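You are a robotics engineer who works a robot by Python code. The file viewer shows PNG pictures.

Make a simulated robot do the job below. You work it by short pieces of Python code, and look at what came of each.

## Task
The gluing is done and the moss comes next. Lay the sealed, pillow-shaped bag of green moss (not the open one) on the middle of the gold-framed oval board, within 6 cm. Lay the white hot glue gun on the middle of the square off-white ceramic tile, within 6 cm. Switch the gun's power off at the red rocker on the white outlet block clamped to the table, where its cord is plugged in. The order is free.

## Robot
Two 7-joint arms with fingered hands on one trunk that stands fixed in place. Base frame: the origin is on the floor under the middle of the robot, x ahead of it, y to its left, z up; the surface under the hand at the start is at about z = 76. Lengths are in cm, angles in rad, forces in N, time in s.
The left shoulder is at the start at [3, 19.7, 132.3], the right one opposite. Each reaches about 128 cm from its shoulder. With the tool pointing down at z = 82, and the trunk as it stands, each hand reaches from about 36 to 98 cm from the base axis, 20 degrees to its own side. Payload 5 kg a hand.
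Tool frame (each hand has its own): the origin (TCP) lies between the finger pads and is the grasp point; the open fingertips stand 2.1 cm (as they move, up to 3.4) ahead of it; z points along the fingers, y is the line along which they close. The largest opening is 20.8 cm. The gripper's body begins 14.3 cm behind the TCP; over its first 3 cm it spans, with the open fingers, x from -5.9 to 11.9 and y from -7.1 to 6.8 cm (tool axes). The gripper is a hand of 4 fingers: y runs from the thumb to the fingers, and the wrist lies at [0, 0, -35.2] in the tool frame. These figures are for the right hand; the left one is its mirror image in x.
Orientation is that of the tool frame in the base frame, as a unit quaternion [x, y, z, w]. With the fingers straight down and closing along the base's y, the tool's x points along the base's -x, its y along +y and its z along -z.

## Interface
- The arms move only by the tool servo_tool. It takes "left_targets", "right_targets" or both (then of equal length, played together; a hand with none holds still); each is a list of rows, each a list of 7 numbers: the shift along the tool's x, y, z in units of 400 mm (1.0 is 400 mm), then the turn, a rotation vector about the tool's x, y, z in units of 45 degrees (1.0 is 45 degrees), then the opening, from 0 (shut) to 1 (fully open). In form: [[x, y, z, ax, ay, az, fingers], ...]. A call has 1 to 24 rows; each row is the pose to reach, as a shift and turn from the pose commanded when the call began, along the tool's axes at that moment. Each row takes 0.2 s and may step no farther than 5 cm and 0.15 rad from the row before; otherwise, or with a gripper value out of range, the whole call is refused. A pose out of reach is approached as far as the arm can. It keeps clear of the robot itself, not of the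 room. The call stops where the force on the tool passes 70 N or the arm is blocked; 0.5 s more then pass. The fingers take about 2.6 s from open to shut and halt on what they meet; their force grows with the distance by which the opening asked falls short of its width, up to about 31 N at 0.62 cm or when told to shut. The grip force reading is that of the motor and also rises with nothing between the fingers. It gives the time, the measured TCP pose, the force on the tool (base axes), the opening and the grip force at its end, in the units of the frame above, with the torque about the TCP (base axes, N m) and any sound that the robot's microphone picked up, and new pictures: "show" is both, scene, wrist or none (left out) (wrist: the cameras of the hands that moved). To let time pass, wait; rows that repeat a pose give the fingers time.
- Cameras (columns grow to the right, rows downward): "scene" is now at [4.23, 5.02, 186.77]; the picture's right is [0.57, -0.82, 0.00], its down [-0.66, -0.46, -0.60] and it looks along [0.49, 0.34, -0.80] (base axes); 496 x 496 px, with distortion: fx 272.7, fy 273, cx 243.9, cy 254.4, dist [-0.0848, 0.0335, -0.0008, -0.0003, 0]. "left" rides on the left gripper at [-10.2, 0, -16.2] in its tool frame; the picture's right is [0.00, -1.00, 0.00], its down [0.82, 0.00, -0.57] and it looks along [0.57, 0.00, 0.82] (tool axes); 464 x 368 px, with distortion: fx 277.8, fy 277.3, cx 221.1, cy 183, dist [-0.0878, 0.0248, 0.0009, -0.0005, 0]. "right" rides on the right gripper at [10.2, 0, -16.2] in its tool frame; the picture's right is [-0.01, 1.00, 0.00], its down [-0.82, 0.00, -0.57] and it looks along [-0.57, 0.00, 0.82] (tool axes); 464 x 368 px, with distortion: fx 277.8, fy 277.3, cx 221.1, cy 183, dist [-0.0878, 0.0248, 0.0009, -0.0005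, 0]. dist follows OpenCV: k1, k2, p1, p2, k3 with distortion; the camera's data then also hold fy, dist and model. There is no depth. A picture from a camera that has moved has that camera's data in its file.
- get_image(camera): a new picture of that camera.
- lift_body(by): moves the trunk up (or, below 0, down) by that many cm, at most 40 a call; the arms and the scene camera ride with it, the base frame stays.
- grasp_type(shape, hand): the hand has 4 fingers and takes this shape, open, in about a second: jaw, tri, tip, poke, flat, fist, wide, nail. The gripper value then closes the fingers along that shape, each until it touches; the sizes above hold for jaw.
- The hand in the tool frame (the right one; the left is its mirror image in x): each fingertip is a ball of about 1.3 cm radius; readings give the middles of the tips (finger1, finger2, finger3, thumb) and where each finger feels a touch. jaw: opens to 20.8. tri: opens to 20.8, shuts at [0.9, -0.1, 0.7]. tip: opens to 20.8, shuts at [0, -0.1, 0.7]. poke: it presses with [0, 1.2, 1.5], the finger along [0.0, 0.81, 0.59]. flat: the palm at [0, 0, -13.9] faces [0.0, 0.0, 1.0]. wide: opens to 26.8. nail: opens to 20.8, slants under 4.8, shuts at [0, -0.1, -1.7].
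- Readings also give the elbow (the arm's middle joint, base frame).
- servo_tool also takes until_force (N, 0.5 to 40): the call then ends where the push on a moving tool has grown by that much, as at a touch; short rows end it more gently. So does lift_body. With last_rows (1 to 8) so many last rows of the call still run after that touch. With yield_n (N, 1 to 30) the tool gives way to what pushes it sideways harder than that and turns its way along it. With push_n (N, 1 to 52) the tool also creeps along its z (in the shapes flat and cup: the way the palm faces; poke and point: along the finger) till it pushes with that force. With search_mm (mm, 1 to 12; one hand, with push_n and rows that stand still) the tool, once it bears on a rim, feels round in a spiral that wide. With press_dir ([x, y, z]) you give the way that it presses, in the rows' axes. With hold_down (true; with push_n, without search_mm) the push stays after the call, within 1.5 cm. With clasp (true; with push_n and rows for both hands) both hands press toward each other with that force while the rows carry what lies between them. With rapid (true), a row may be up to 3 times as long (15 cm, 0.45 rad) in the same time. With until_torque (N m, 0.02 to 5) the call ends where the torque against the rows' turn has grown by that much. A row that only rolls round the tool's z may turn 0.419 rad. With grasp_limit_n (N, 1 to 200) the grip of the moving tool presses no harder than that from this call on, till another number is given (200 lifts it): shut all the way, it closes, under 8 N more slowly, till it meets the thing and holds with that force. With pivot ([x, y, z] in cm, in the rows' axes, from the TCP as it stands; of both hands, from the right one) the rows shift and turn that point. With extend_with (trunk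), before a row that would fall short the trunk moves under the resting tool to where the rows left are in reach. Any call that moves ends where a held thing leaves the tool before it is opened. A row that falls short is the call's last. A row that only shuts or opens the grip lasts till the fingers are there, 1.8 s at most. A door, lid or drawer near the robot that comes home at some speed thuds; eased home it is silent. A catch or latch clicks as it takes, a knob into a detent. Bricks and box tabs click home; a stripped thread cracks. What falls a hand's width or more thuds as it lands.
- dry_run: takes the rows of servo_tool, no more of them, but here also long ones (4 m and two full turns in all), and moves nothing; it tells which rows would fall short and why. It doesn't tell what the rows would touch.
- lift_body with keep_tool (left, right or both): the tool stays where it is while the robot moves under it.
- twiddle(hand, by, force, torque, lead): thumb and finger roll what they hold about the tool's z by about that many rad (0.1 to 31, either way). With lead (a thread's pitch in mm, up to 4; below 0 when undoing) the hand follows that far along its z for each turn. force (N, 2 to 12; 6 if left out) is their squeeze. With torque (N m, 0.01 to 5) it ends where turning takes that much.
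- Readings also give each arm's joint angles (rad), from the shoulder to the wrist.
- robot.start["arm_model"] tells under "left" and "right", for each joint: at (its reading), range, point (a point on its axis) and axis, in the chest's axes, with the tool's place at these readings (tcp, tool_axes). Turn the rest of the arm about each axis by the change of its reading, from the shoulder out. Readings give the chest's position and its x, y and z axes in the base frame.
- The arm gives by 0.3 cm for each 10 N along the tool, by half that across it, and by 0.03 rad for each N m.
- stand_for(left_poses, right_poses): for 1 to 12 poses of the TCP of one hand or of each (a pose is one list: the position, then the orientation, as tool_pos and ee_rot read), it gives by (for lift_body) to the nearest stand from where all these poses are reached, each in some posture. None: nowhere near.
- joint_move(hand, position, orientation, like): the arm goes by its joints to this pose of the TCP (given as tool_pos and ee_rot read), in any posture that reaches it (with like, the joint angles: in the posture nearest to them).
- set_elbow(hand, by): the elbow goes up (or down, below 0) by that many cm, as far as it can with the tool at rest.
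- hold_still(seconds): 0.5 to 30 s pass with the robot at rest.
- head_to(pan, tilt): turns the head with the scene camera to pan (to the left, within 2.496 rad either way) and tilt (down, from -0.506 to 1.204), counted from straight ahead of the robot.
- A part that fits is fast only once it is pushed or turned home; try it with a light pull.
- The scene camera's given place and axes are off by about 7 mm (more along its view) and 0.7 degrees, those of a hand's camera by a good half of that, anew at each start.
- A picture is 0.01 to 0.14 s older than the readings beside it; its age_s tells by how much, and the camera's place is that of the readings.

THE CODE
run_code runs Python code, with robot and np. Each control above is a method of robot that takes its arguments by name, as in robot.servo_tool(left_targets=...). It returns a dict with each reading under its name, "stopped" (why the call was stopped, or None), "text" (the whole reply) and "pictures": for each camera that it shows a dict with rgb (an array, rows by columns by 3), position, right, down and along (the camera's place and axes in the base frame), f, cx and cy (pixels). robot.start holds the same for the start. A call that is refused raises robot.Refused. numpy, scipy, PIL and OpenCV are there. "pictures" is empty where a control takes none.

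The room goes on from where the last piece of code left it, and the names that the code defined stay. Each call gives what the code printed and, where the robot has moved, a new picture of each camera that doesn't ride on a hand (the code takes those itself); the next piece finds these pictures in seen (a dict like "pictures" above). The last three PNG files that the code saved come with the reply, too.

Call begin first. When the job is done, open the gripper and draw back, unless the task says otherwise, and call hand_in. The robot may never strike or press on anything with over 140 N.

Request:
begin()

```text
The code runs in /workdir/runs/start0.
time: 0.0
left_tool_pos: [50.14, 72.85, 111.88]
left_ee_rot: [-0.001, 1.0, 0.0, -0.001]
left_contact_force: [-0.4, 1.3, -0.1]
left_ft_torque: [0.01, 0.0, 0.01]
left_opening: 20.82
left_grasp_force: 0.0
left_shape: jaw
left_fingertips: [[-3.72, 11.72, 0.8], [-0.03, 11.74, 0.85], [3.66, 11.67, 0.78], [0.04, -11.96, 0.62]]
left_joint angles: [0.579, 0.374, -0.241, 1.545, -0.187, 0.986, 0.862]
left_elbow: [20.3, 46.1, 168.63]
right_tool_pos: [75.21, 4.73, 103.5]
right_ee_rot: [-0.001, 1.0, -0.002, -0.001]
right_contact_force: [0.0, -0.5, -0.1]
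right_ft_torque: [-0.01, 0.04, -0.02]
right_opening: 20.77
right_grasp_force: 0.0
right_shape: jaw
right_fingertips: [[3.67, 11.61, 0.91], [0.01, 11.58, 0.89], [-3.65, 11.58, 0.91], [0.02, -11.87, 0.62]]
right_joint angles: [-0.492, 0.939, -0.257, 1.403, -0.154, 0.932, -1.147]
right_elbow: [39.5, -10.95, 162.03]
trunk travel left (down, up): [-17.5, 31.5]
chest position: [0.49, 0.44, 132.14]
chest axes: [[1.0, 0.0004, -0.0038], [-0.0004, 1.0, -0.0027], [0.0038, 0.0027, 1.0]]
head pan, tilt: [0.607, 0.92]
at 0 s; pictures: scene
```

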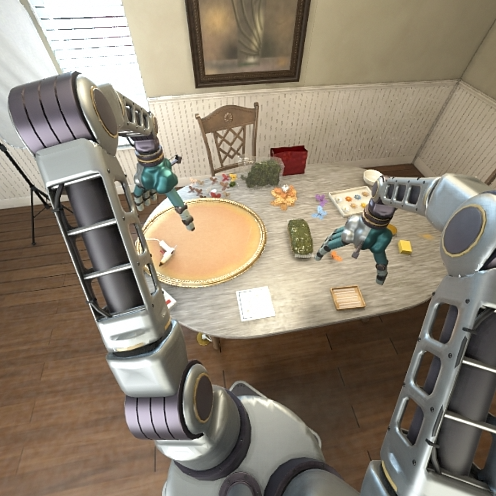

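```python
from PIL import Image
import cv2, json
print(robot.start.keys())
print(robot.start['arm_model'])
def save(p,name,scale=2,crop=None):
    im=Image.fromarray(p['rgb'])
    if crop: im=im.crop(crop)
    im=im.resize((int(im.width*scale),int(im.height*scale)),Image.LANCZOS); im.save(name)
for c in ['scene','left','right']:
    r=robot.get_image(camera=c)
    p=r['pictures'][c]
    print({k:v for k,v in p.items() if k!='rgb'})
    save(p,c+'.png',2)
```

```text
dict_keys(['stopped', 'text', 'time', 'left_tool_pos', 'left_ee_rot', 'left_contact_force', 'left_ft_torque', 'left_opening', 'left_grasp_force', 'left_shape', 'left_fingertips', 'left_joint angles', 'left_elbow', 'right_tool_pos', 'right_ee_rot', 'right_contact_force', 'right_ft_torque', 'right_opening', 'right_grasp_force', 'right_shape', 'right_fingertips', 'right_joint angles', 'right_elbow', 'trunk travel left (down, up)', 'chest position', 'chest axes', 'head pan, tilt', 'pictures', 'arm_model'])
{'left': {'at': [0.5791, 0.37333, -0.24068, 1.54409, -0.18623, 0.98629, 0.86167], 'range': [[-2.25147, 2.25147], [-1.46608, 2.05949], [-2.56563, 2.56563], [0.03491, 2.56563], [-2.86234, 2.86234], [-2.00713, 2.00713], [-3.00197, 3.00197]], 'point': [[2.56, 13.28, -16.5], [2.49, 19.34, 0.23], [6.83, 26.58, 11.84], [19.65, 45.77, 36.48], [29.87, 55.6, 32.33], [48.98, 71.98, 15.95], [49.03, 72.01, 8.95]], 'axis': [[-0.0036, 0.3404, 0.9403], [-0.5462, 0.787, -0.287], [-0.3021, -0.5046, -0.8088], [-0.7167, 0.6796, -0.1563], [-0.6364, -0.5457, 0.5452], [-0.6515, 0.7586, -0.0011], [-0.0066, -0.0043, 1.0]], 'slides': [False, False, False, False, False, False, False], 'tcp': [49.22, 72.13, -19.26], 'tool_axes': [[-1.0, -0.0005, -0.0066], [-0.0005, 1.0, 0.0043], [0.0066, 0.0043, -1.0]]}, 'right': {'at': [-0.49288, 0.93916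, -0.25744, 1.40324, -0.15359, 0.93288, -1.14598], 'range': [[-2.25147, 2.25147], [-1.46608, 2.05949], [-2.56563, 2.56563], [0.03491, 2.56563], [-2.86234, 2.86234], [-2.00713, 2.00713], [-3.00197, 3.00197]], 'point': [[2.56, -13.89, -16.58], [2.49, -20.04, 0.13], [12.66, -17.82, 10.01], [39.08, -11.3, 30.0], [52.03, -6.15, 25.12], [74.12, 3.88, 7.42], [74.17, 3.91, 0.42]], 'axis': [[0.0036, 0.3454, -0.9385], [-0.4744, 0.8267, 0.3025], [0.7083, 0.1544, 0.6888], [-0.3257, 0.9372, 0.1248], [0.7356, 0.3341, -0.5892], [-0.4127, 0.9109, 0.0012], [0.0066, 0.0044, -1.0]], 'slides': [False, False, False, False, False, False, False], 'tcp': [74.36, 4.04, -27.79], 'tool_axes': [[-1.0, -0.0005, -0.0066], [-0.0006, 1.0, 0.0044], [0.0066, 0.0044, -1.0]]}}
{'position': array([  4.23,   5.02, 186.77]), 'right': array([ 0.571, -0.821,  0.   ]), 'down': array([-0.6555, -0.4559, -0.6021]), 'along': array([ 0.4943,  0.3438, -0.7984]), 'f': 272.7, 'cx': 243.9, 'cy': 254.4, 'fy': 273.0, 'dist': array([-0.0848,  0.0335, -0.0008, -0.0003,  0.    ]), 'model': 'radial', 'age_s': 0.015}
{'position': array([ 60.35,  72.92, 128.08]), 'right': array([ 0.0054, -1.    ,  0.0015]), 'down': array([-0.8202, -0.0035,  0.5721]), 'along': array([-0.5721, -0.0043, -0.8202]), 'f': 277.8, 'cx': 221.1, 'cy': 183.0, 'fy': 277.3, 'dist': array([-0.0878,  0.0248,  0.0009, -0.0005,  0.    ]), 'model': 'radial', 'age_s': 0.026}
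{'position': array([ 64.88,   4.81, 119.67]), 'right': array([ 0.0046,  1.    , -0.001 ]), 'down': array([ 0.8217, -0.0032,  0.5699]), 'along': array([ 0.5699, -0.0034, -0.8217]), 'f': 277.8, 'cx': 221.1, 'cy': 183.0, 'fy': 277.3, 'dist': array([-0.0878,  0.0248,  0.0009, -0.0005,  0.    ]), 'model': 'radial', 'age_s': 0.046}
at 0 s; pictures: scene.png, left.png, right.png
```

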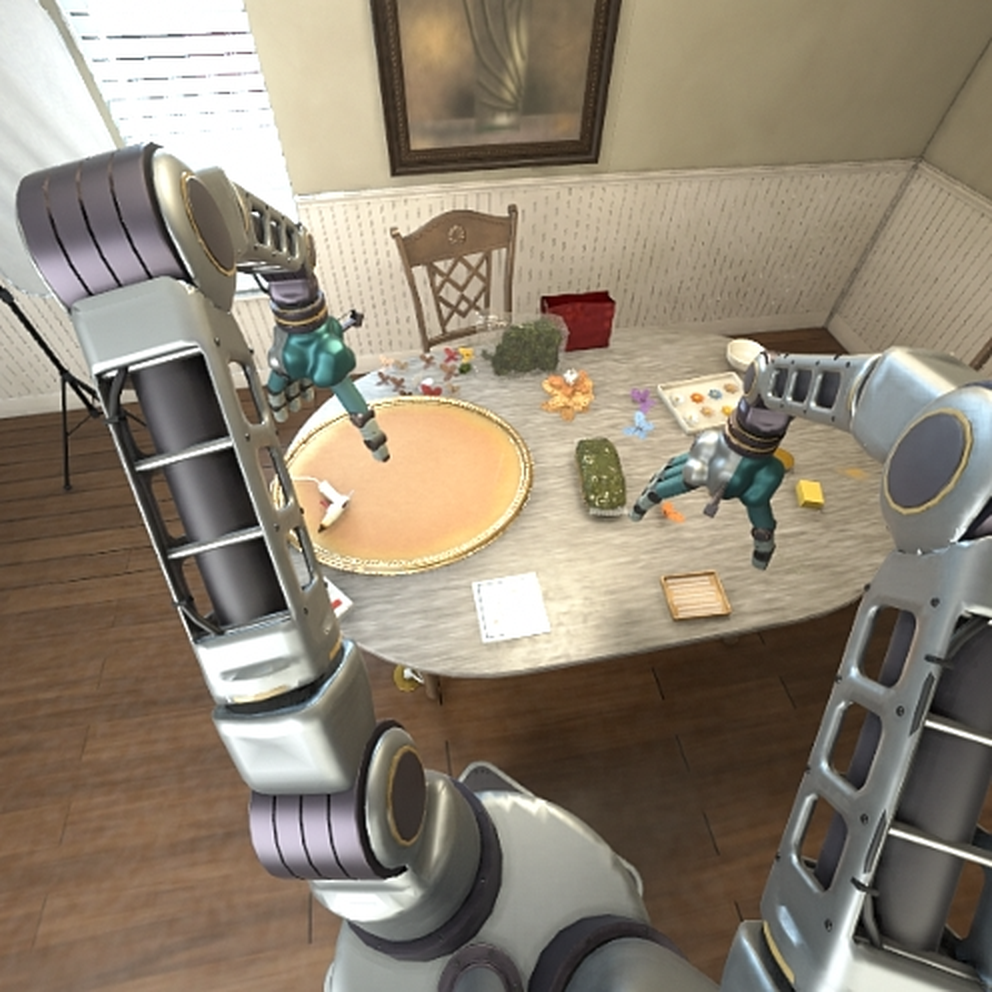

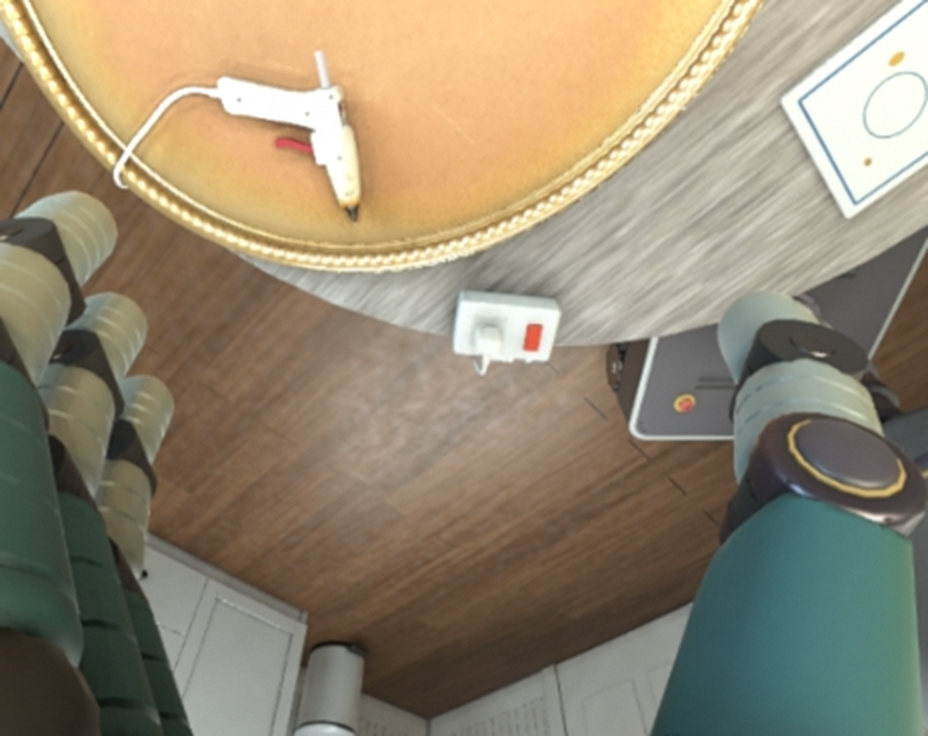

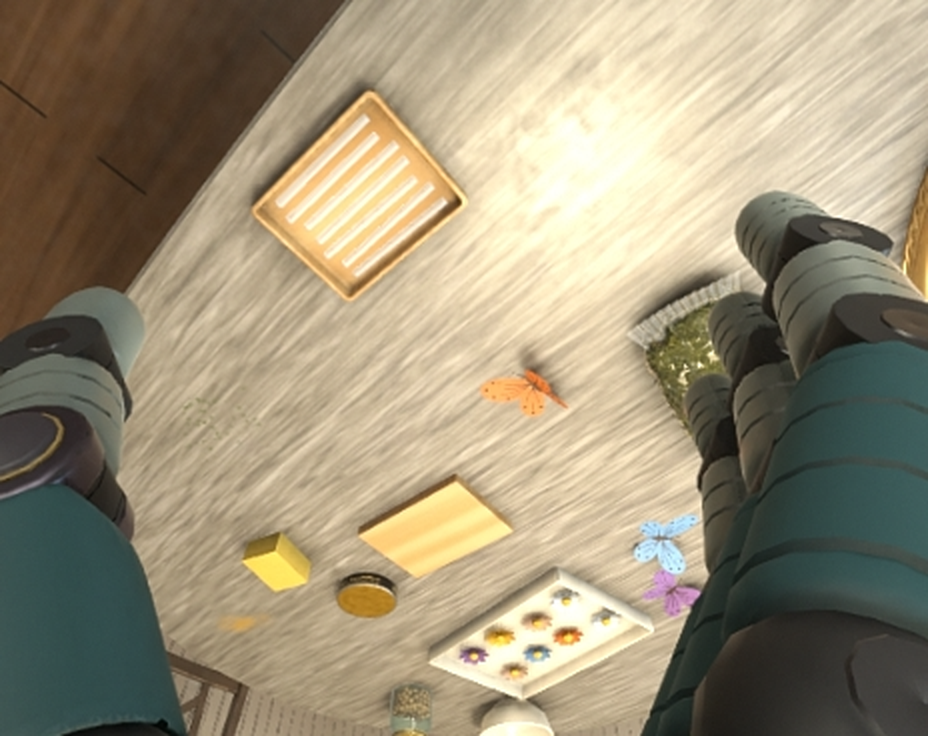

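```python
from scipy.spatial.transform import Rotation as Rot
np.set_printoptions(precision=2,suppress=True,linewidth=150)
def Kd(p): return np.array([[p['f'],0,p['cx']],[0,p['fy'],p['cy']],[0,0,1.]]), np.array(p['dist'],float)
def ray(p,u,v):
    K,d=Kd(p)
    x,y=cv2.undistortPoints(np.array([[[u,v]]],float),K,d)[0,0]
    r=x*np.array(p['right'])+y*np.array(p['down'])+np.array(p['along'])
    return np.array(p['position']),r/np.linalg.norm(r)
def bp(p,u,v,z):
    o,r=ray(p,u,v); return o+r*(z-o[2])/r[2]
def proj(p,X):
    K,d=Kd(p); X=np.atleast_2d(np.array(X,float))-np.array(p['position'])
    c=np.stack([X@np.array(p['right']),X@np.array(p['down']),X@np.array(p['along'])],1)
    return cv2.projectPoints(c,np.zeros(3),np.zeros(3),K,d)[0].reshape(-1,2)
def tri(obs):
    A=np.zeros((3,3));b=np.zeros(3);L=[]
    for p,u,v in obs:
        o,r=ray(p,u,v);M=np.eye(3)-np.outer(r,r);A+=M;b+=M@o;L.append((M,o))
    X=np.linalg.solve(A,b); return X,[float(np.linalg.norm(M@(X-o))) for M,o in L]
def pic(c): return robot.get_image(camera=c)['pictures'][c]
S0=pic('scene');L0=pic('left');R0=pic('right')
def h(u): return u/2-0.25
for n,(u,v),z in [('tile',(511,607),76.5),('t1',(473,582),76.5),('t2',(536,573),76.5),('t3',(550,631),76.5),('t4',(483,642),76.5),('bagA',(594,439),78),('bagB',(608,516),77),('bagC',(601,475),80),('gun',(335,503),78),('noz',(321,530),78),('board',(405,484),77),('rocker',(335,604),80)]:
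    print(n,bp(S0,h(u),h(v),z))
for n,(u,v),z in [('noz',(354,219),78),('back',(326,93),78),('butt',(218,93),78),('rocker',(533,337),80),('t1',(783,102),76.5),('t4',(848,217),76.5),('tilec',(895,104),76.5)]:
    print(n,bp(L0,h(u),h(v),z))
print(tri([(S0,h(335),h(604)),(L0,h(533),h(337))]))
print(tri([(S0,h(321),h(531)),(L0,h(354),h(219))]))
print(tri([(S0,h(473),h(582)),(L0,h(783),h(102))]))
print(tri([(S0,h(483),h(642)),(L0,h(848),h(217))]))
save(S0,'s.png',4,(120,150,370,350))
save(L0,'l.png',5,(40,0,240,140))
save(L0,'l2.png',8,(210,120,310,200))
```

```text
tile [52.94 32.71 76.5 ]
t1 [53.27 43.43 76.5 ]
t2 [63.59 32.76 76.5 ]
t3 [52.94 22.52 76.5 ]
t4 [42.54 33.05 76.5 ]
bagA [108.42  41.69  78.  ]
bagB [87.6  26.43 77.  ]
bagC [96.07 33.41 80.  ]
gun [51.01 84.91 78.  ]
noz [42.99 81.84 78.  ]
board [66.54 74.92 77.  ]
rocker [29.93 63.71 80.  ]
noz [42.21 81.03 78.  ]
back [53.21 82.52 78.  ]
butt [53.36 91.63 78.  ]
rocker [30.53 63.47 80.  ]
t1 [53.04 42.76 76.5 ]
t4 [42.75 32.42 76.5 ]
tilec [53.32 32.27 76.5 ]
(array([30.15, 63.61, 79.74]), [0.2777097611324209, 0.2777097611324295])
(array([42.49, 80.93, 78.89]), [0.06355647736656664, 0.06355647736659871])
(array([53.07, 43.17, 77.12]), [0.07896278113825349, 0.07896278113826369])
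(array([42.66, 32.84, 76.82]), [0.25716655856154896, 0.2571665585615489])
at 0 s; pictures: s.png, l.png, l2.png
```

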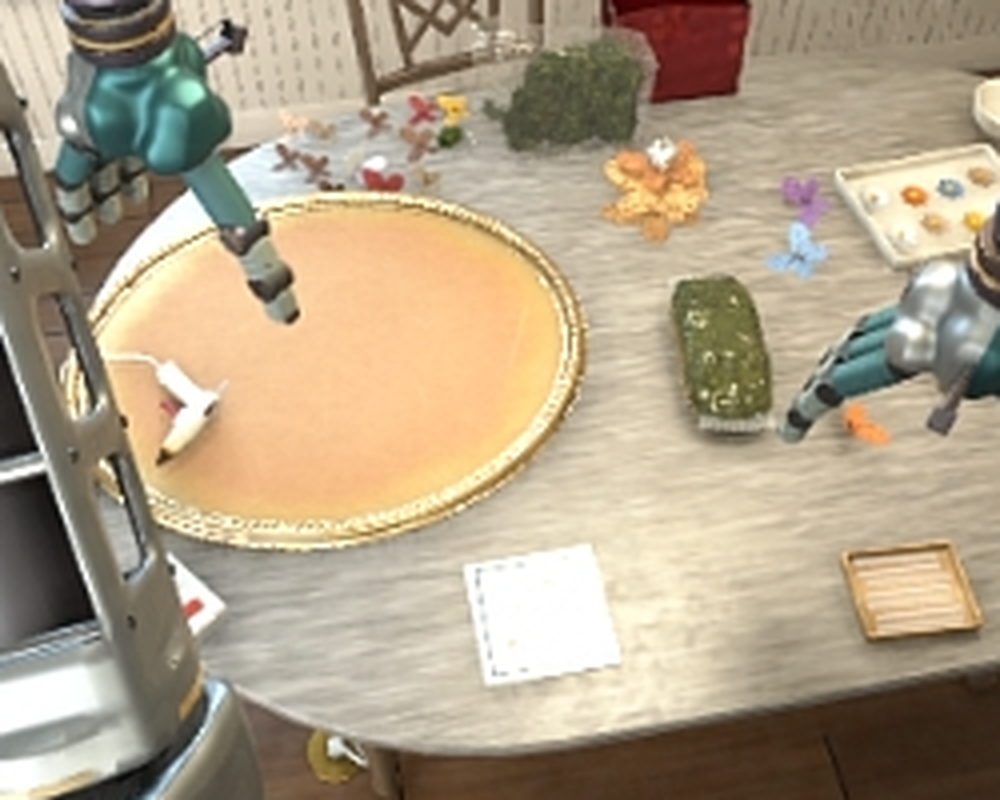

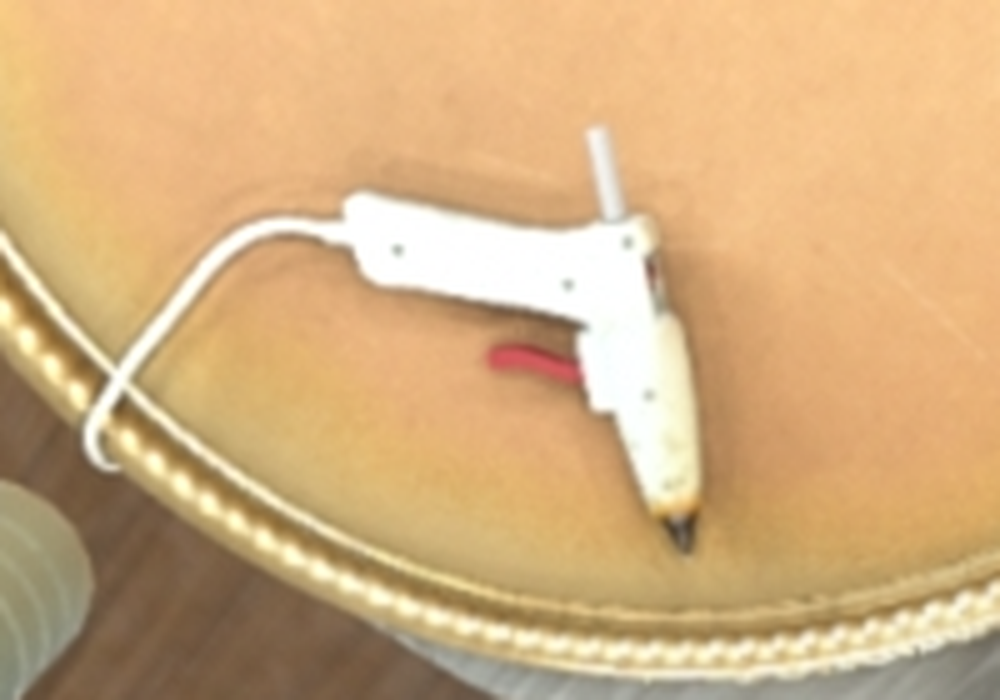

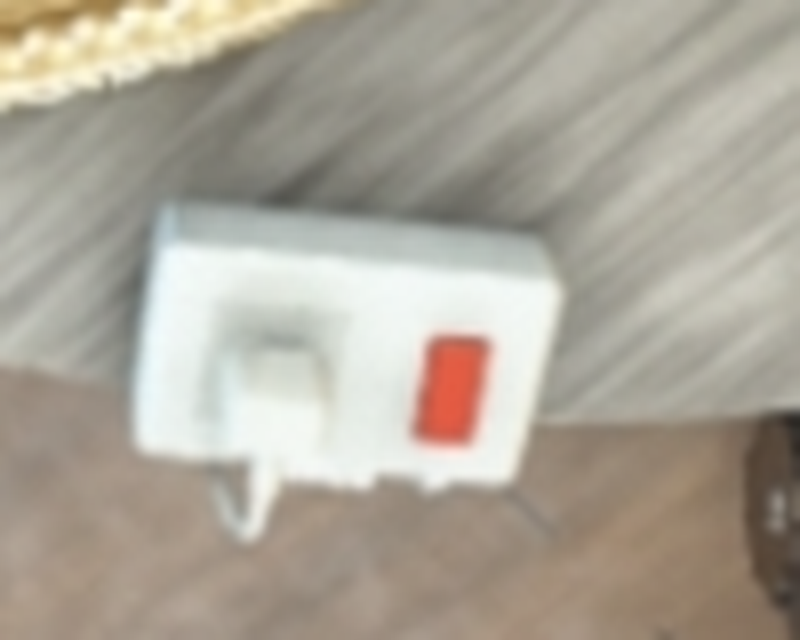

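```python
ST={'last':robot.start}
GR={'left':1.0,'right':1.0}
def upd(r):
    ST['last']=r; return r
def pose(hand):
    r=ST['last']; return np.array(r[hand+'_tool_pos'],float),Rot.from_quat(r[hand+'_ee_rot'])
def brief(r,hand='left'):
    print('t',r['time'],'stop',r['stopped'],'pos',r[hand+'_tool_pos'],'q',r[hand+'_ee_rot'],'F',r[hand+'_contact_force'],'T',r[hand+'_ft_torque'],'open',r[hand+'_opening'],'grip',r[hand+'_grasp_force'])
    for k in r:
        if 'sound' in k or ('touch' in k and k.startswith(hand)): print('  ',k,r[k])
def Rdown(yaw_deg,tilt_deg=0,tilt_dir_deg=0):
    # yaw 0: tool y = base +y ; tilt: fingers lean toward base direction tilt_dir
    R=Rot.from_euler('z',yaw_deg,degrees=True)*Rot.from_quat([0,1,0,0])
    a=np.radians(tilt_dir_deg); d=np.array([np.cos(a),np.sin(a),0])
    ax=np.cross([0,0,-1],d)
    return Rot.from_rotvec(ax*np.radians(tilt_deg))*R
def mkrows(hand,P,R=None,g=None,step=3.0,rstep=0.1,nmin=1):
    p0,R0=pose(hand)
    if R is None: R=R0
    if P is None: P=p0
    d=R0.inv().apply(np.array(P,float)-p0); rv=(R0.inv()*R).as_rotvec()
    n=max(nmin,int(np.ceil(np.linalg.norm(d)/step)),int(np.ceil(np.linalg.norm(rv)/rstep)))
    g1=GR[hand] if g is None else g
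    return [list(d*i/n/40)+list(rv*i/n/(np.pi/4))+[g1] for i in range(1,n+1)]
def go(hand,P,R=None,g=None,step=3.0,rstep=0.1,quiet=False,**kw):
    p0,R0=pose(hand)
    if R is None: R=R0
    if P is None: P=p0
    while True:
        rows=mkrows(hand,P,R,g,step,rstep)
        last=len(rows)<=24
        r=upd(robot.servo_tool(**{hand+'_targets':[[float(x) for x in w] for w in rows[:24]]},**kw))
        if g is not None: GR[hand]=g
        if last or r['stopped']: break
    if not quiet: brief(r,hand)
    return r
def dry(hand,P,R=None):
    rows=mkrows(hand,P,R)
    if len(rows)>24:
        idx=np.linspace(0,len(rows)-1,24).round().astype(int); rows=[rows[i] for i in idx]
    r=robot.dry_run(**{hand+'_targets':[[float(x) for x in w] for w in rows]}); print(r['text']); return r
dry('left',[32,64,94],Rdown(0))
dry('left',[32,64,94],Rdown(90))
dry('left',[32,64,94],Rdown(-90))
```

```text
every row is in reach
left fingertips at the last pose, as now bent (base frame): [[35.6, 75.5, 93.4], [31.9, 75.5, 93.4], [28.2, 75.5, 93.4], [31.8, 51.8, 93.6]]
every row is in reach
left fingertips at the last pose, as now bent (base frame): [[20.2, 67.5, 93.4], [20.1, 63.8, 93.4], [20.1, 60.1, 93.4], [43.8, 63.8, 93.6]]
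every row is in reach
left fingertips at the last pose, as now bent (base frame): [[43.5, 60.1, 93.4], [43.5, 63.8, 93.4], [43.6, 67.5, 93.4], [19.8, 63.8, 93.6]]
at 0 s; pictures: scene
```

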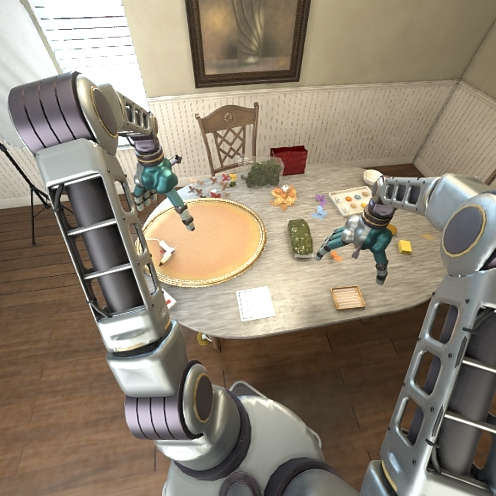

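```python
go('left',[50,88,100],Rdown(0)); L1=pic('left'); save(L1,'a.png',2)
go('left',[35,64,92],Rdown(0)); L2=pic('left'); save(L2,'b.png',2)
```

```text
t 2.6 stop None pos [49.95, 87.76, 100.25] q [0.001, 1.0, 0.0, 0.0] F [-0.2, 0.2, -0.4] T [0.0, 0.03, -0.02] open 20.82 grip 0.1
t 5.1 stop None pos [34.92, 63.89, 92.16] q [0.0, 1.0, 0.004, 0.003] F [0.0, 0.1, 0.1] T [0.01, 0.02, 0.03] open 20.82 grip 0.1
at 5 s; pictures: scene, a.png, b.png
```

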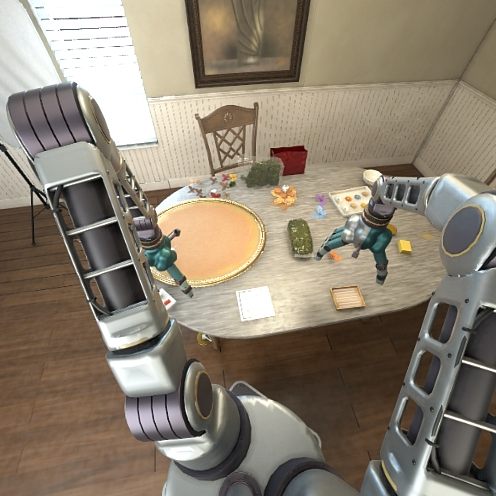

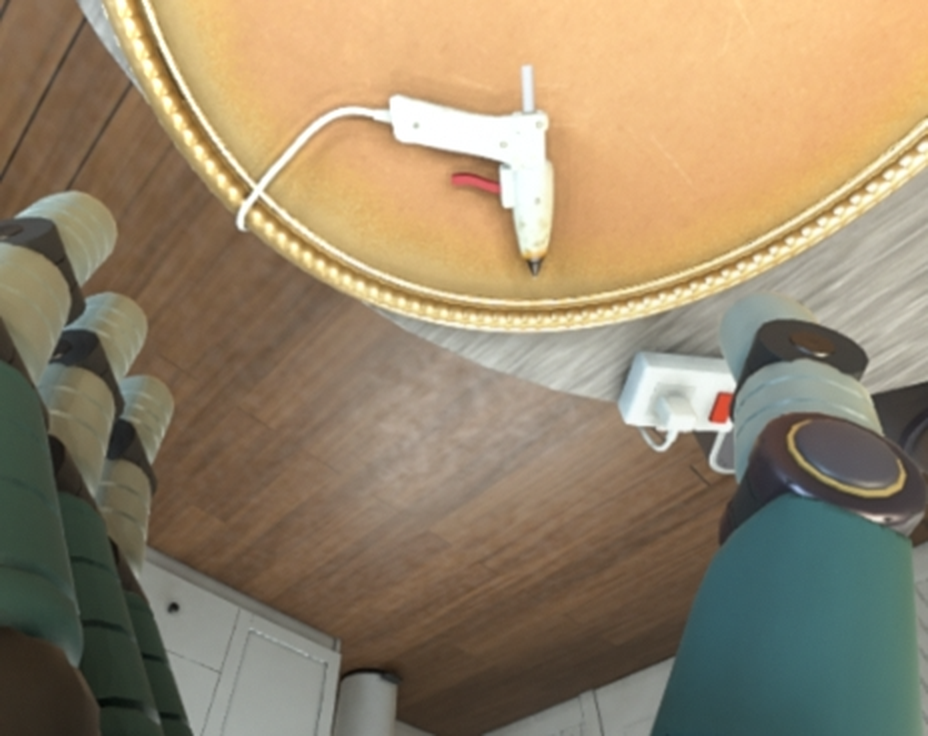

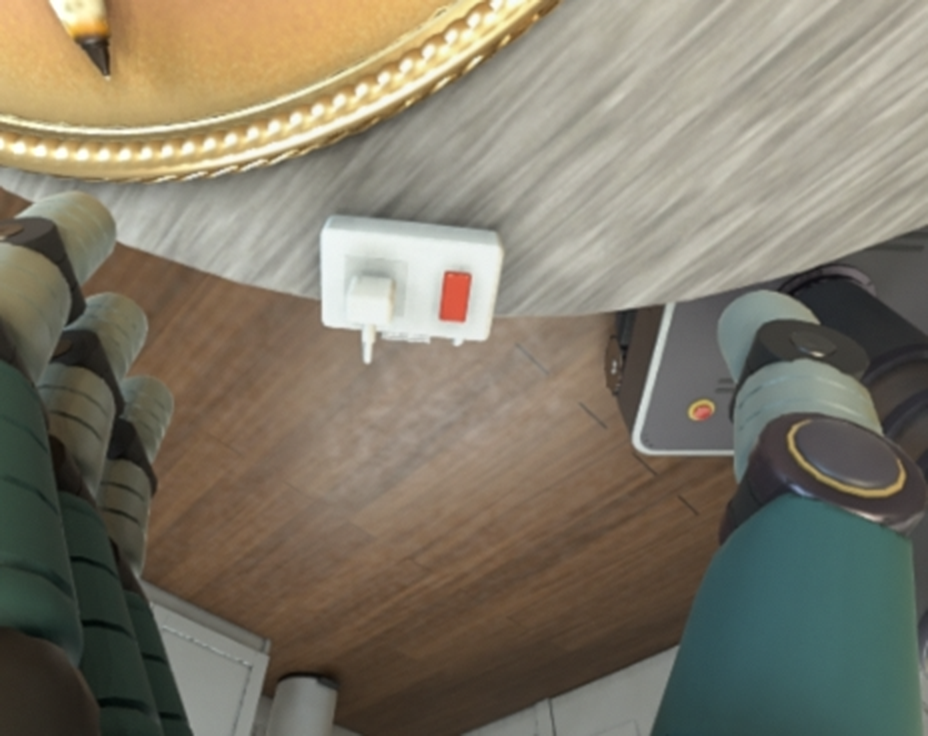

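```python
save(L2,'c.png',10,(150,95,270,190))
go('left',[30,60,92],Rdown(-90)); L3=pic('left'); save(L3,'a.png',2)
u,v=proj(L3,[30.2,63.6,80])[0]; print(u,v); save(L3,'b.png',10,(int(u)-50,int(v)-45,int(u)+50,int(v)+35))
```

```text
t 8.6 stop None pos [30.01, 60.06, 91.77] q [0.71, 0.704, -0.004, 0.001] F [0.1, 0.3, 0.4] T [0.02, -0.05, 0.0] open 20.82 grip 0.0
218.93202092018822 141.26562424088053
at 9 s; pictures: scene, c.png, a.png, b.png
```

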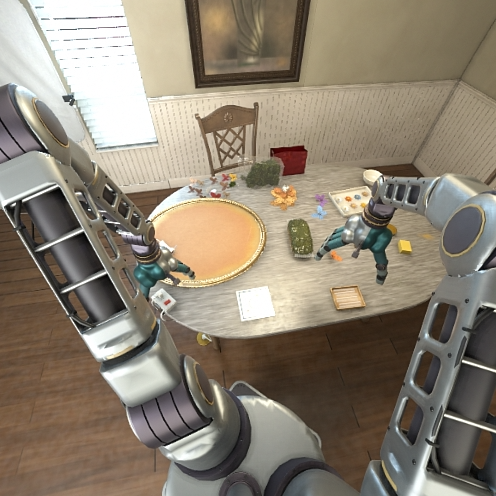

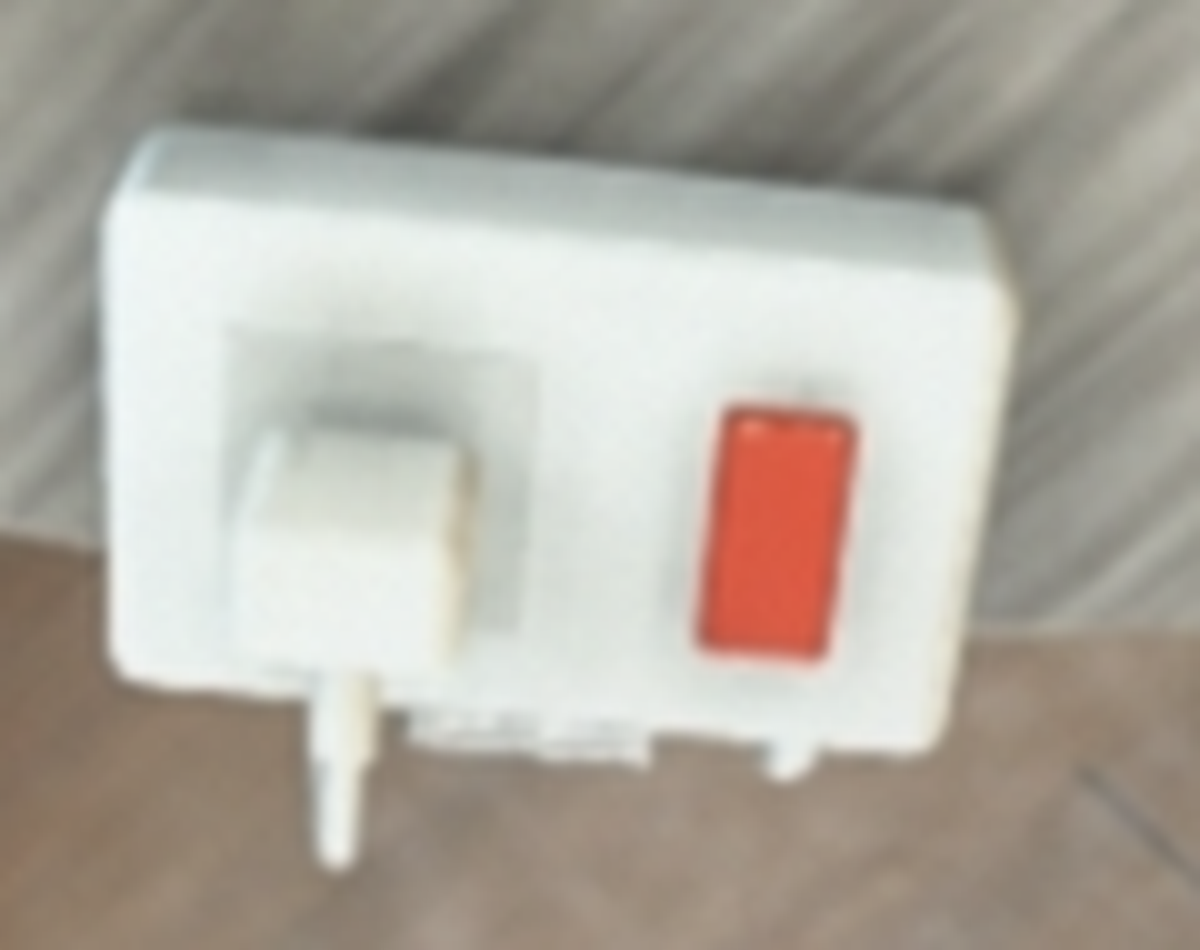

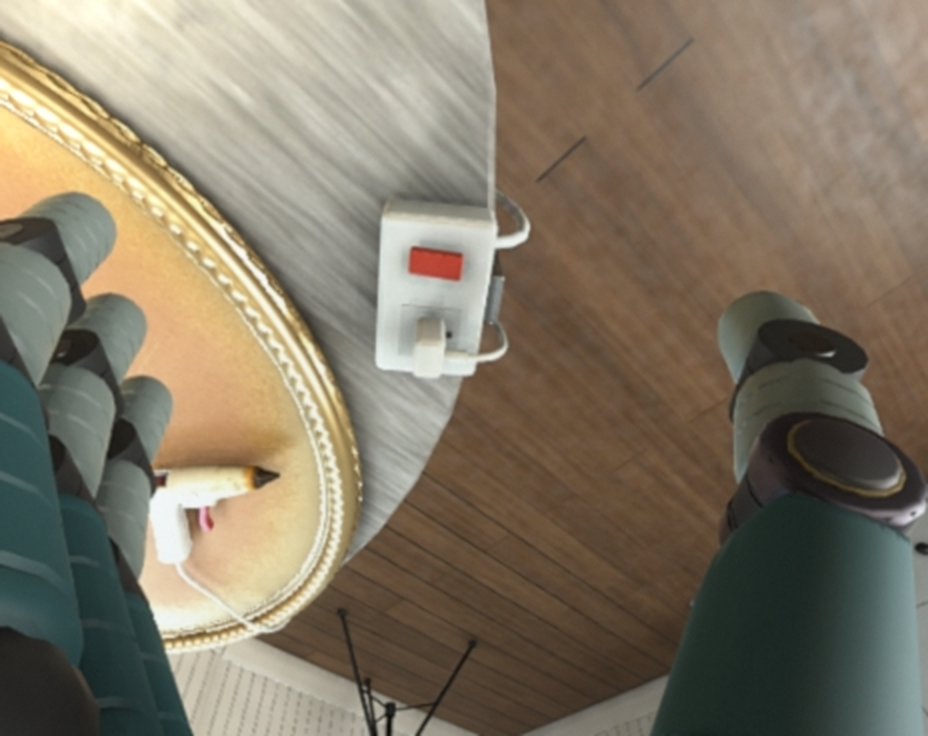

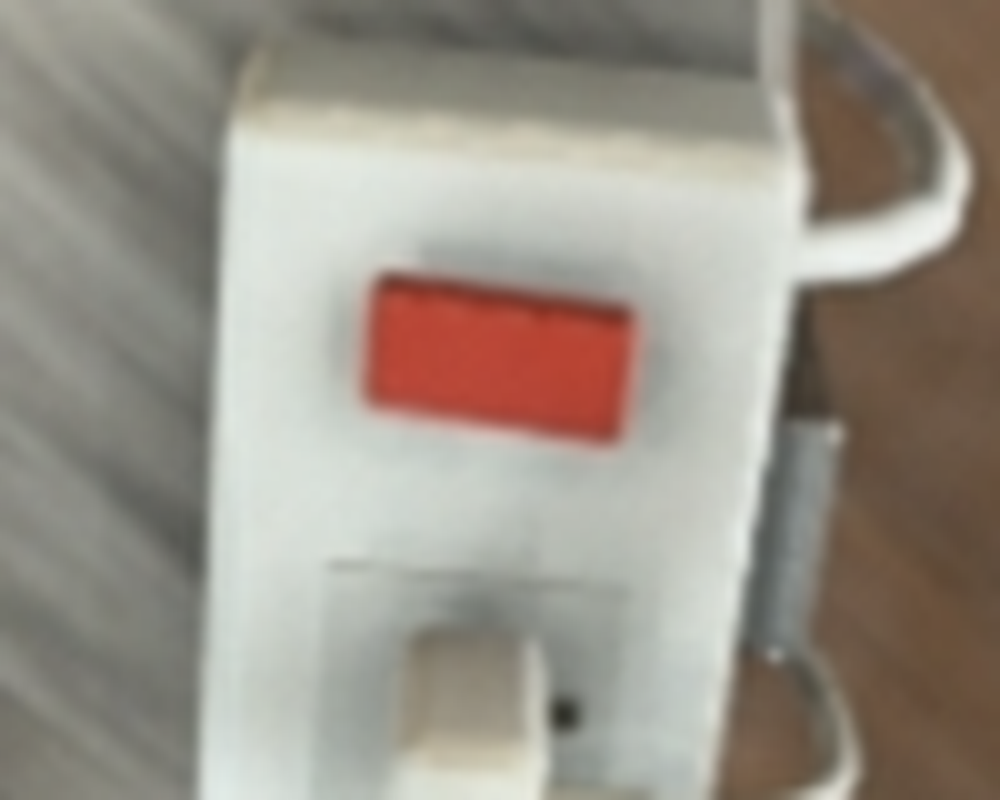

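```python
Rv=Rdown(-90,40,90)
dry('left',[29,60,89],Rv)
```

```text
every row is in reach
left fingertips at the last pose, as now bent (base frame): [[40.7, 57.8, 86.1], [40.7, 60.6, 88.5], [40.7, 63.5, 90.8], [17.0, 60.3, 88.6]]
at 9 s; pictures: scene
```

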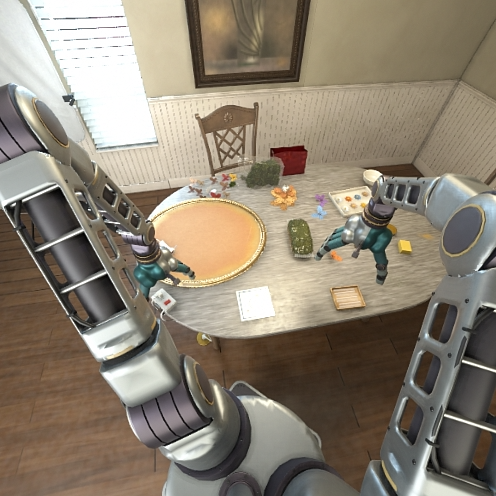

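```python
go('left',[29,62,88],Rv); L4=pic('left'); save(L4,'a.png',2)
u,v=proj(L4,[30.2,63.6,80])[0]; print(u,v,L4['position']); save(L4,'b.png',10,(int(u)-50,int(v)-45,int(u)+50,int(v)+35))
```

```text
t 11.1 stop None pos [29.03, 61.94, 88.12] q [0.661, 0.669, 0.24, -0.242] F [-0.5, -0.5, -0.1] T [0.05, -0.06, -0.02] open 20.82 grip 0.0
207.11958601088108 85.17484902224717 [29.31 43.68 93.88]
at 11 s; pictures: scene, a.png, b.png
```

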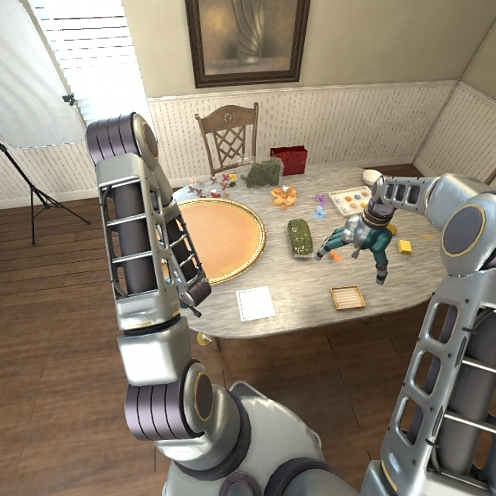

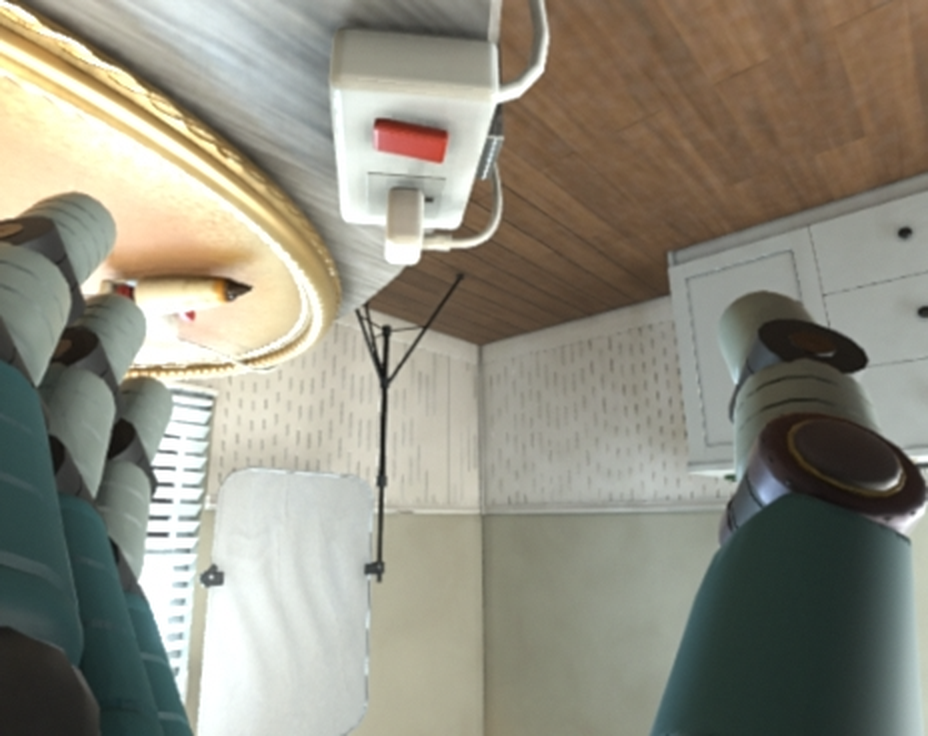

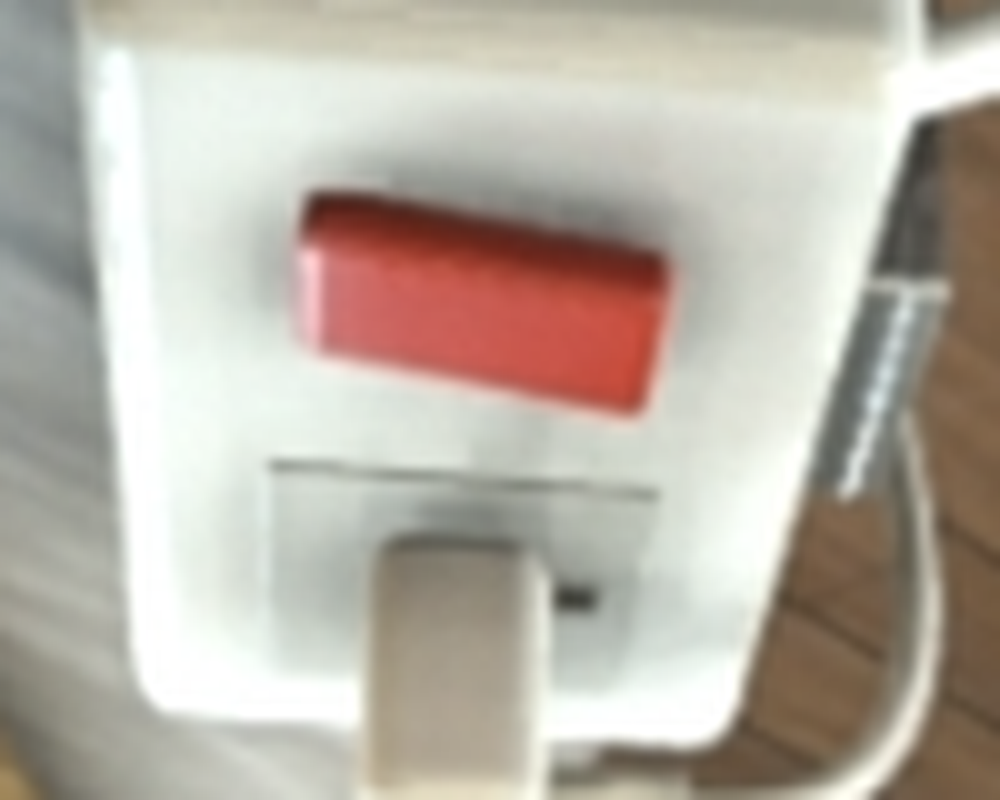

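```python
def c(o,u,v,s=10): return (o[0]+u/s-0.5,o[1]+v/s-0.5)
o2,o3,o4=(150,95),(168,96),(157,40)
C={}
for n,a,b,d in [('+x+y',(725,412),(362,405),(305,353)),('+x-y',(857,420),(375,282),(300,232)),('-x-y',(828,660),(638,320),(673,290)),('-x+y',(697,653),(622,447),(645,420))]:
    X,e=tri([(L2,*c(o2,*a)),(L3,*c(o3,*b)),(L4,*c(o4,*d))]); C[n]=X; print(n,X,np.array(e), tri([(L3,*c(o3,*b)),(L4,*c(o4,*d))])[0])
print('plate corner',tri([(L2,*c(o2,540,370)),(L3,*c(o3,328,567)),(L4,*c(o4,268,465))]))
print('plug top',tri([(L2,*c(o2,345,600)),(L3,h(429),h(363)),(L4,h(403),h(250))]))
print('noz',tri([(L0,h(354),h(220)),(L1,h(535),h(275)),(L2,h(108),h(78)),(L3,h(280),h(475)),(L4,h(252),h(289))]))
go('left',[30,60,97],Rdown(-90))
r=upd(robot.grasp_type(shape='poke',hand='left')); print(r['text'])
L5=pic('left'); save(L5,'a.png',2)
```

```text
+x+y [31.81 63.69 78.96] [0.38 0.27 0.13] [31.9  63.33 79.18]
+x-y [31.66 62.19 78.92] [0.35 0.23 0.16] [31.75 61.85 79.16]
-x-y [28.7  62.48 79.26] [0.35 0.22 0.15] [28.83 62.22 79.38]
-x+y [28.88 64.03 79.39] [0.38 0.25 0.17] [29.02 63.68 79.57]
plate corner (array([32.3 , 65.83, 78.72]), [0.4362303078100558, 0.2121914757173706, 0.22976026521830228])
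plug top (array([30.72, 67.97, 81.57]), [0.2637651910325205, 0.06627084257508144, 0.19984826531267627])
noz (array([42.23, 80.79, 78.17]), [0.21400675590296955, 0.22202257171690848, 0.32086610455338, 0.3328440350090807, 0.35919899984321657])
t 14.0 stop None pos [29.83, 59.92, 96.98] q [0.709, 0.705, -0.001, -0.002] F [0.1, 0.4, 0.4] T [0.03, 0.0, 0.01] open 20.82 grip 0.1
time: 15.6
left_tool_pos: [29.81, 59.91, 97.0]
left_ee_rot: [0.709, 0.705, 0.0, -0.002]
left_contact_force: [-0.1, 0.5, -0.1]
left_ft_torque: [0.02, -0.04, -0.03]
left_opening: 0.01
left_grasp_force: 0.2
left_shape: poke
left_fingertips: [[-3.74, 1.64, -4.9], [-0.02, 1.68, -4.67], [3.71, 1.58, -4.89], [-0.01, 0.81, 0.47]]
left_joint angles: [0.979, 0.223, 0.03, 2.243, -0.52, 0.435, -0.51]
left_elbow: [11.27, 46.85, 171.08]
right_tool_pos: [75.12, 4.56, 103.53]
right_ee_rot: [-0.001, 1.0, -0.002, -0.001]
right_contact_force: [0.3, 0.3, 0.2]
right_ft_torque: [0.02, -0.03, 0.01]
right_opening: 20.77
right_grasp_force: 0.1
right_shape: jaw
right_fingertips: [[3.67, 11.61, 0.91], [0.01, 11.58, 0.89], [-3.65, 11.58, 0.91], [0.02, -11.87, 0.62]]
right_joint angles: [-0.492, 0.942, -0.257, 1.4, -0.155, 0.935, -1.145]
right_elbow: [39.71, -10.99, 161.82]
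trunk travel left (down, up): [-17.5, 31.5]
chest position: [0.46, 0.42, 132.03]
chest axes: [[1.0, 0.0, -0.0032], [0.0, 1.0, -0.0023], [0.0032, 0.0023, 1.0]]
head pan, tilt: [0.607, 0.92]
at 16 s; pictures: scene, a.png
```

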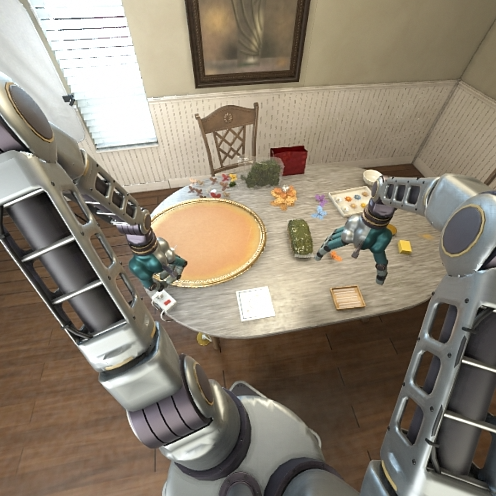

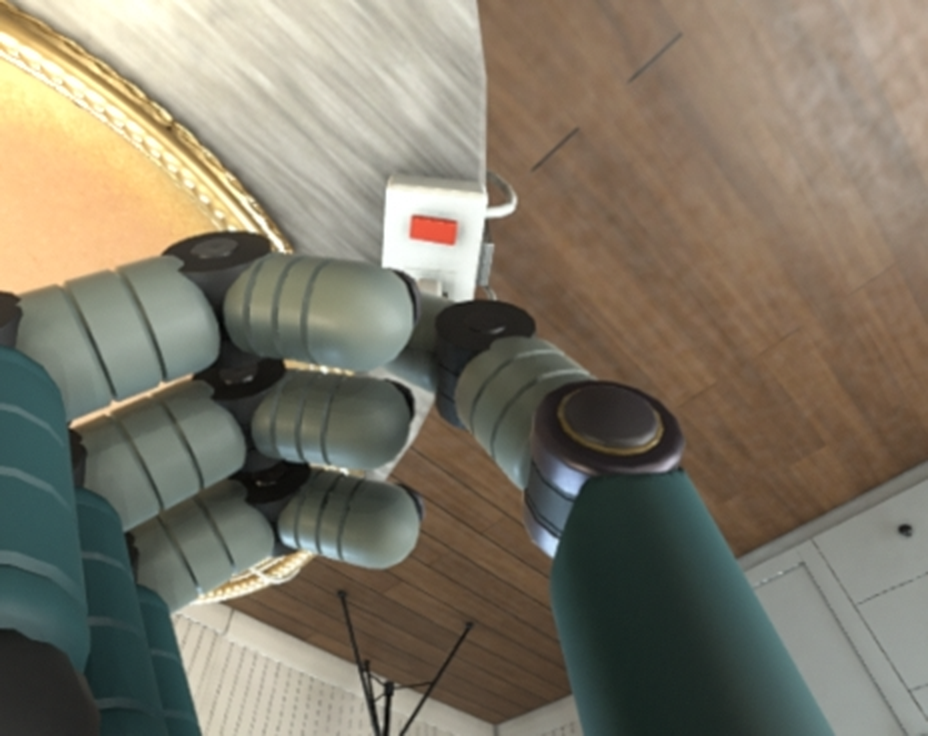

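```python
from scipy.optimize import least_squares
def redc(p,X,rad=22):
    u,v=proj(p,X)[0]; im=p['rgb'].astype(float)
    red=im[...,0]-0.5*(im[...,1]+im[...,2])
    yy,xx=np.mgrid[:im.shape[0],:im.shape[1]]
    m=(np.hypot(xx-u,yy-v)<rad)&(red>60)
    return xx[m].mean(),yy[m].mean(),m.sum()
Xr=[30.25,63.1,79.2]
for p in (L0,L2,L3,L4,L5):
    u,v,n=redc(p,Xr); print(round(u,1),round(v,1),n,bp(p,u,v,79.1))
pts=[]
for n,a,b,d in [('+x+y',(725,412),(362,405),(305,353)),('+x-y',(857,420),(375,282),(300,232)),('-x-y',(828,660),(638,320),(673,290)),('-x+y',(697,653),(622,447),(645,420))]:
    pts.append([(L2,*c(o2,*a)),(L3,*c(o3,*b)),(L4,*c(o4,*d))])
pts.append([(L2,*c(o2,540,370)),(L3,*c(o3,328,567)),(L4,*c(o4,268,465))])
pts.append([(L0,h(354),h(220)),(L1,h(535),h(275)),(L2,h(108),h(78)),(L3,h(280),h(475)),(L4,h(252),h(289))])
pts.append([(p,*redc(p,Xr)[:2]) for p in (L0,L2,L3,L5)])
def corr(p,x):
    M=np.stack([p['right'],p['down'],p['along']],1)
    M2=M@Rot.from_rotvec(x[3:6]).as_matrix()
    q=dict(p); q['position']=np.array(p['position'])+M@x[:3]; q['right'],q['down'],q['along']=M2.T
    return q
def res(x):
    out=list(x[:3]/0.35)+list(x[3:6]/0.006)
    for i,ob in enumerate(pts):
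        X=x[6+3*i:9+3*i]
        for p,u,v in ob: out+=list((proj(corr(p,x),X)[0]-[u,v])/1.0)
    return np.array(out)
x0=np.concatenate([np.zeros(6)]+[tri(ob)[0] for ob in pts])
sol=least_squares(res,x0); CAL=sol.x[:6]; print(CAL[:3],np.degrees(CAL[3:])); print(sol.x[6:].reshape(-1,3)); print(np.sqrt(np.mean(res(x0)[6:]**2)),np.sqrt(np.mean(sol.fun[6:]**2)))
```

```text
266.0 168.5 101 [29.91 63.33 79.1 ]
227.1 147.9 330 [29.99 63.34 79.1 ]
217.7 131.5 342 [30.34 62.83 79.1 ]
205.7 70.5 517 [30.31 62.86 79.1 ]
216.4 114.7 287 [30.38 62.74 79.1 ]
[0.37 0.01 0.05] [-0.1   0.11  0.17]
[[31.47 63.48 79.13]
 [31.33 61.98 79.11]
 [28.39 62.26 79.44]
 [28.58 63.79 79.57]
 [31.97 65.6  78.84]
 [41.93 80.4  78.24]
 [29.9  62.87 79.14]]
1.7400207228085074 0.2969257156190377
at 16 s; pictures: none, as the robot has not moved
```

```python
def picL(): return corr(pic('left'),CAL)
Rp=Rdown(-90)
go('left',[28.15,62.98,87],Rp,g=0.0)
go('left',[28.15,62.98,83.3],Rp,step=1)
L6=picL(); save(L6,'a.png',2)
u,v=proj(L6,[29.9,62.9,79.3])[0]; print(u,v); save(L6,'b.png',8,(int(u)-60,int(v)-45,int(u)+60,int(v)+55))
print(ST['last']['left_fingertips'])
```

```text
t 17.6 stop None pos [28.33, 63.1, 86.92] q [0.706, 0.708, -0.001, -0.002] F [-0.8, 0.4, -0.5] T [-0.01, -0.03, 0.0] open 0.01 grip 0.0
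t 19.0 stop None pos [28.36, 62.91, 83.37] q [0.706, 0.709, 0.0, 0.005] F [-0.2, 1.3, 0.5] T [0.0, -0.04, -0.04] open 0.01 grip 0.2
197.54141590651614 143.64364646370902
[[-3.75, 1.76, -5.29], [0.0, 1.76, -5.29], [3.77, 1.79, -5.28], [0.05, 0.03, 0.62]]
at 19 s; pictures: scene, a.png, b.png
```

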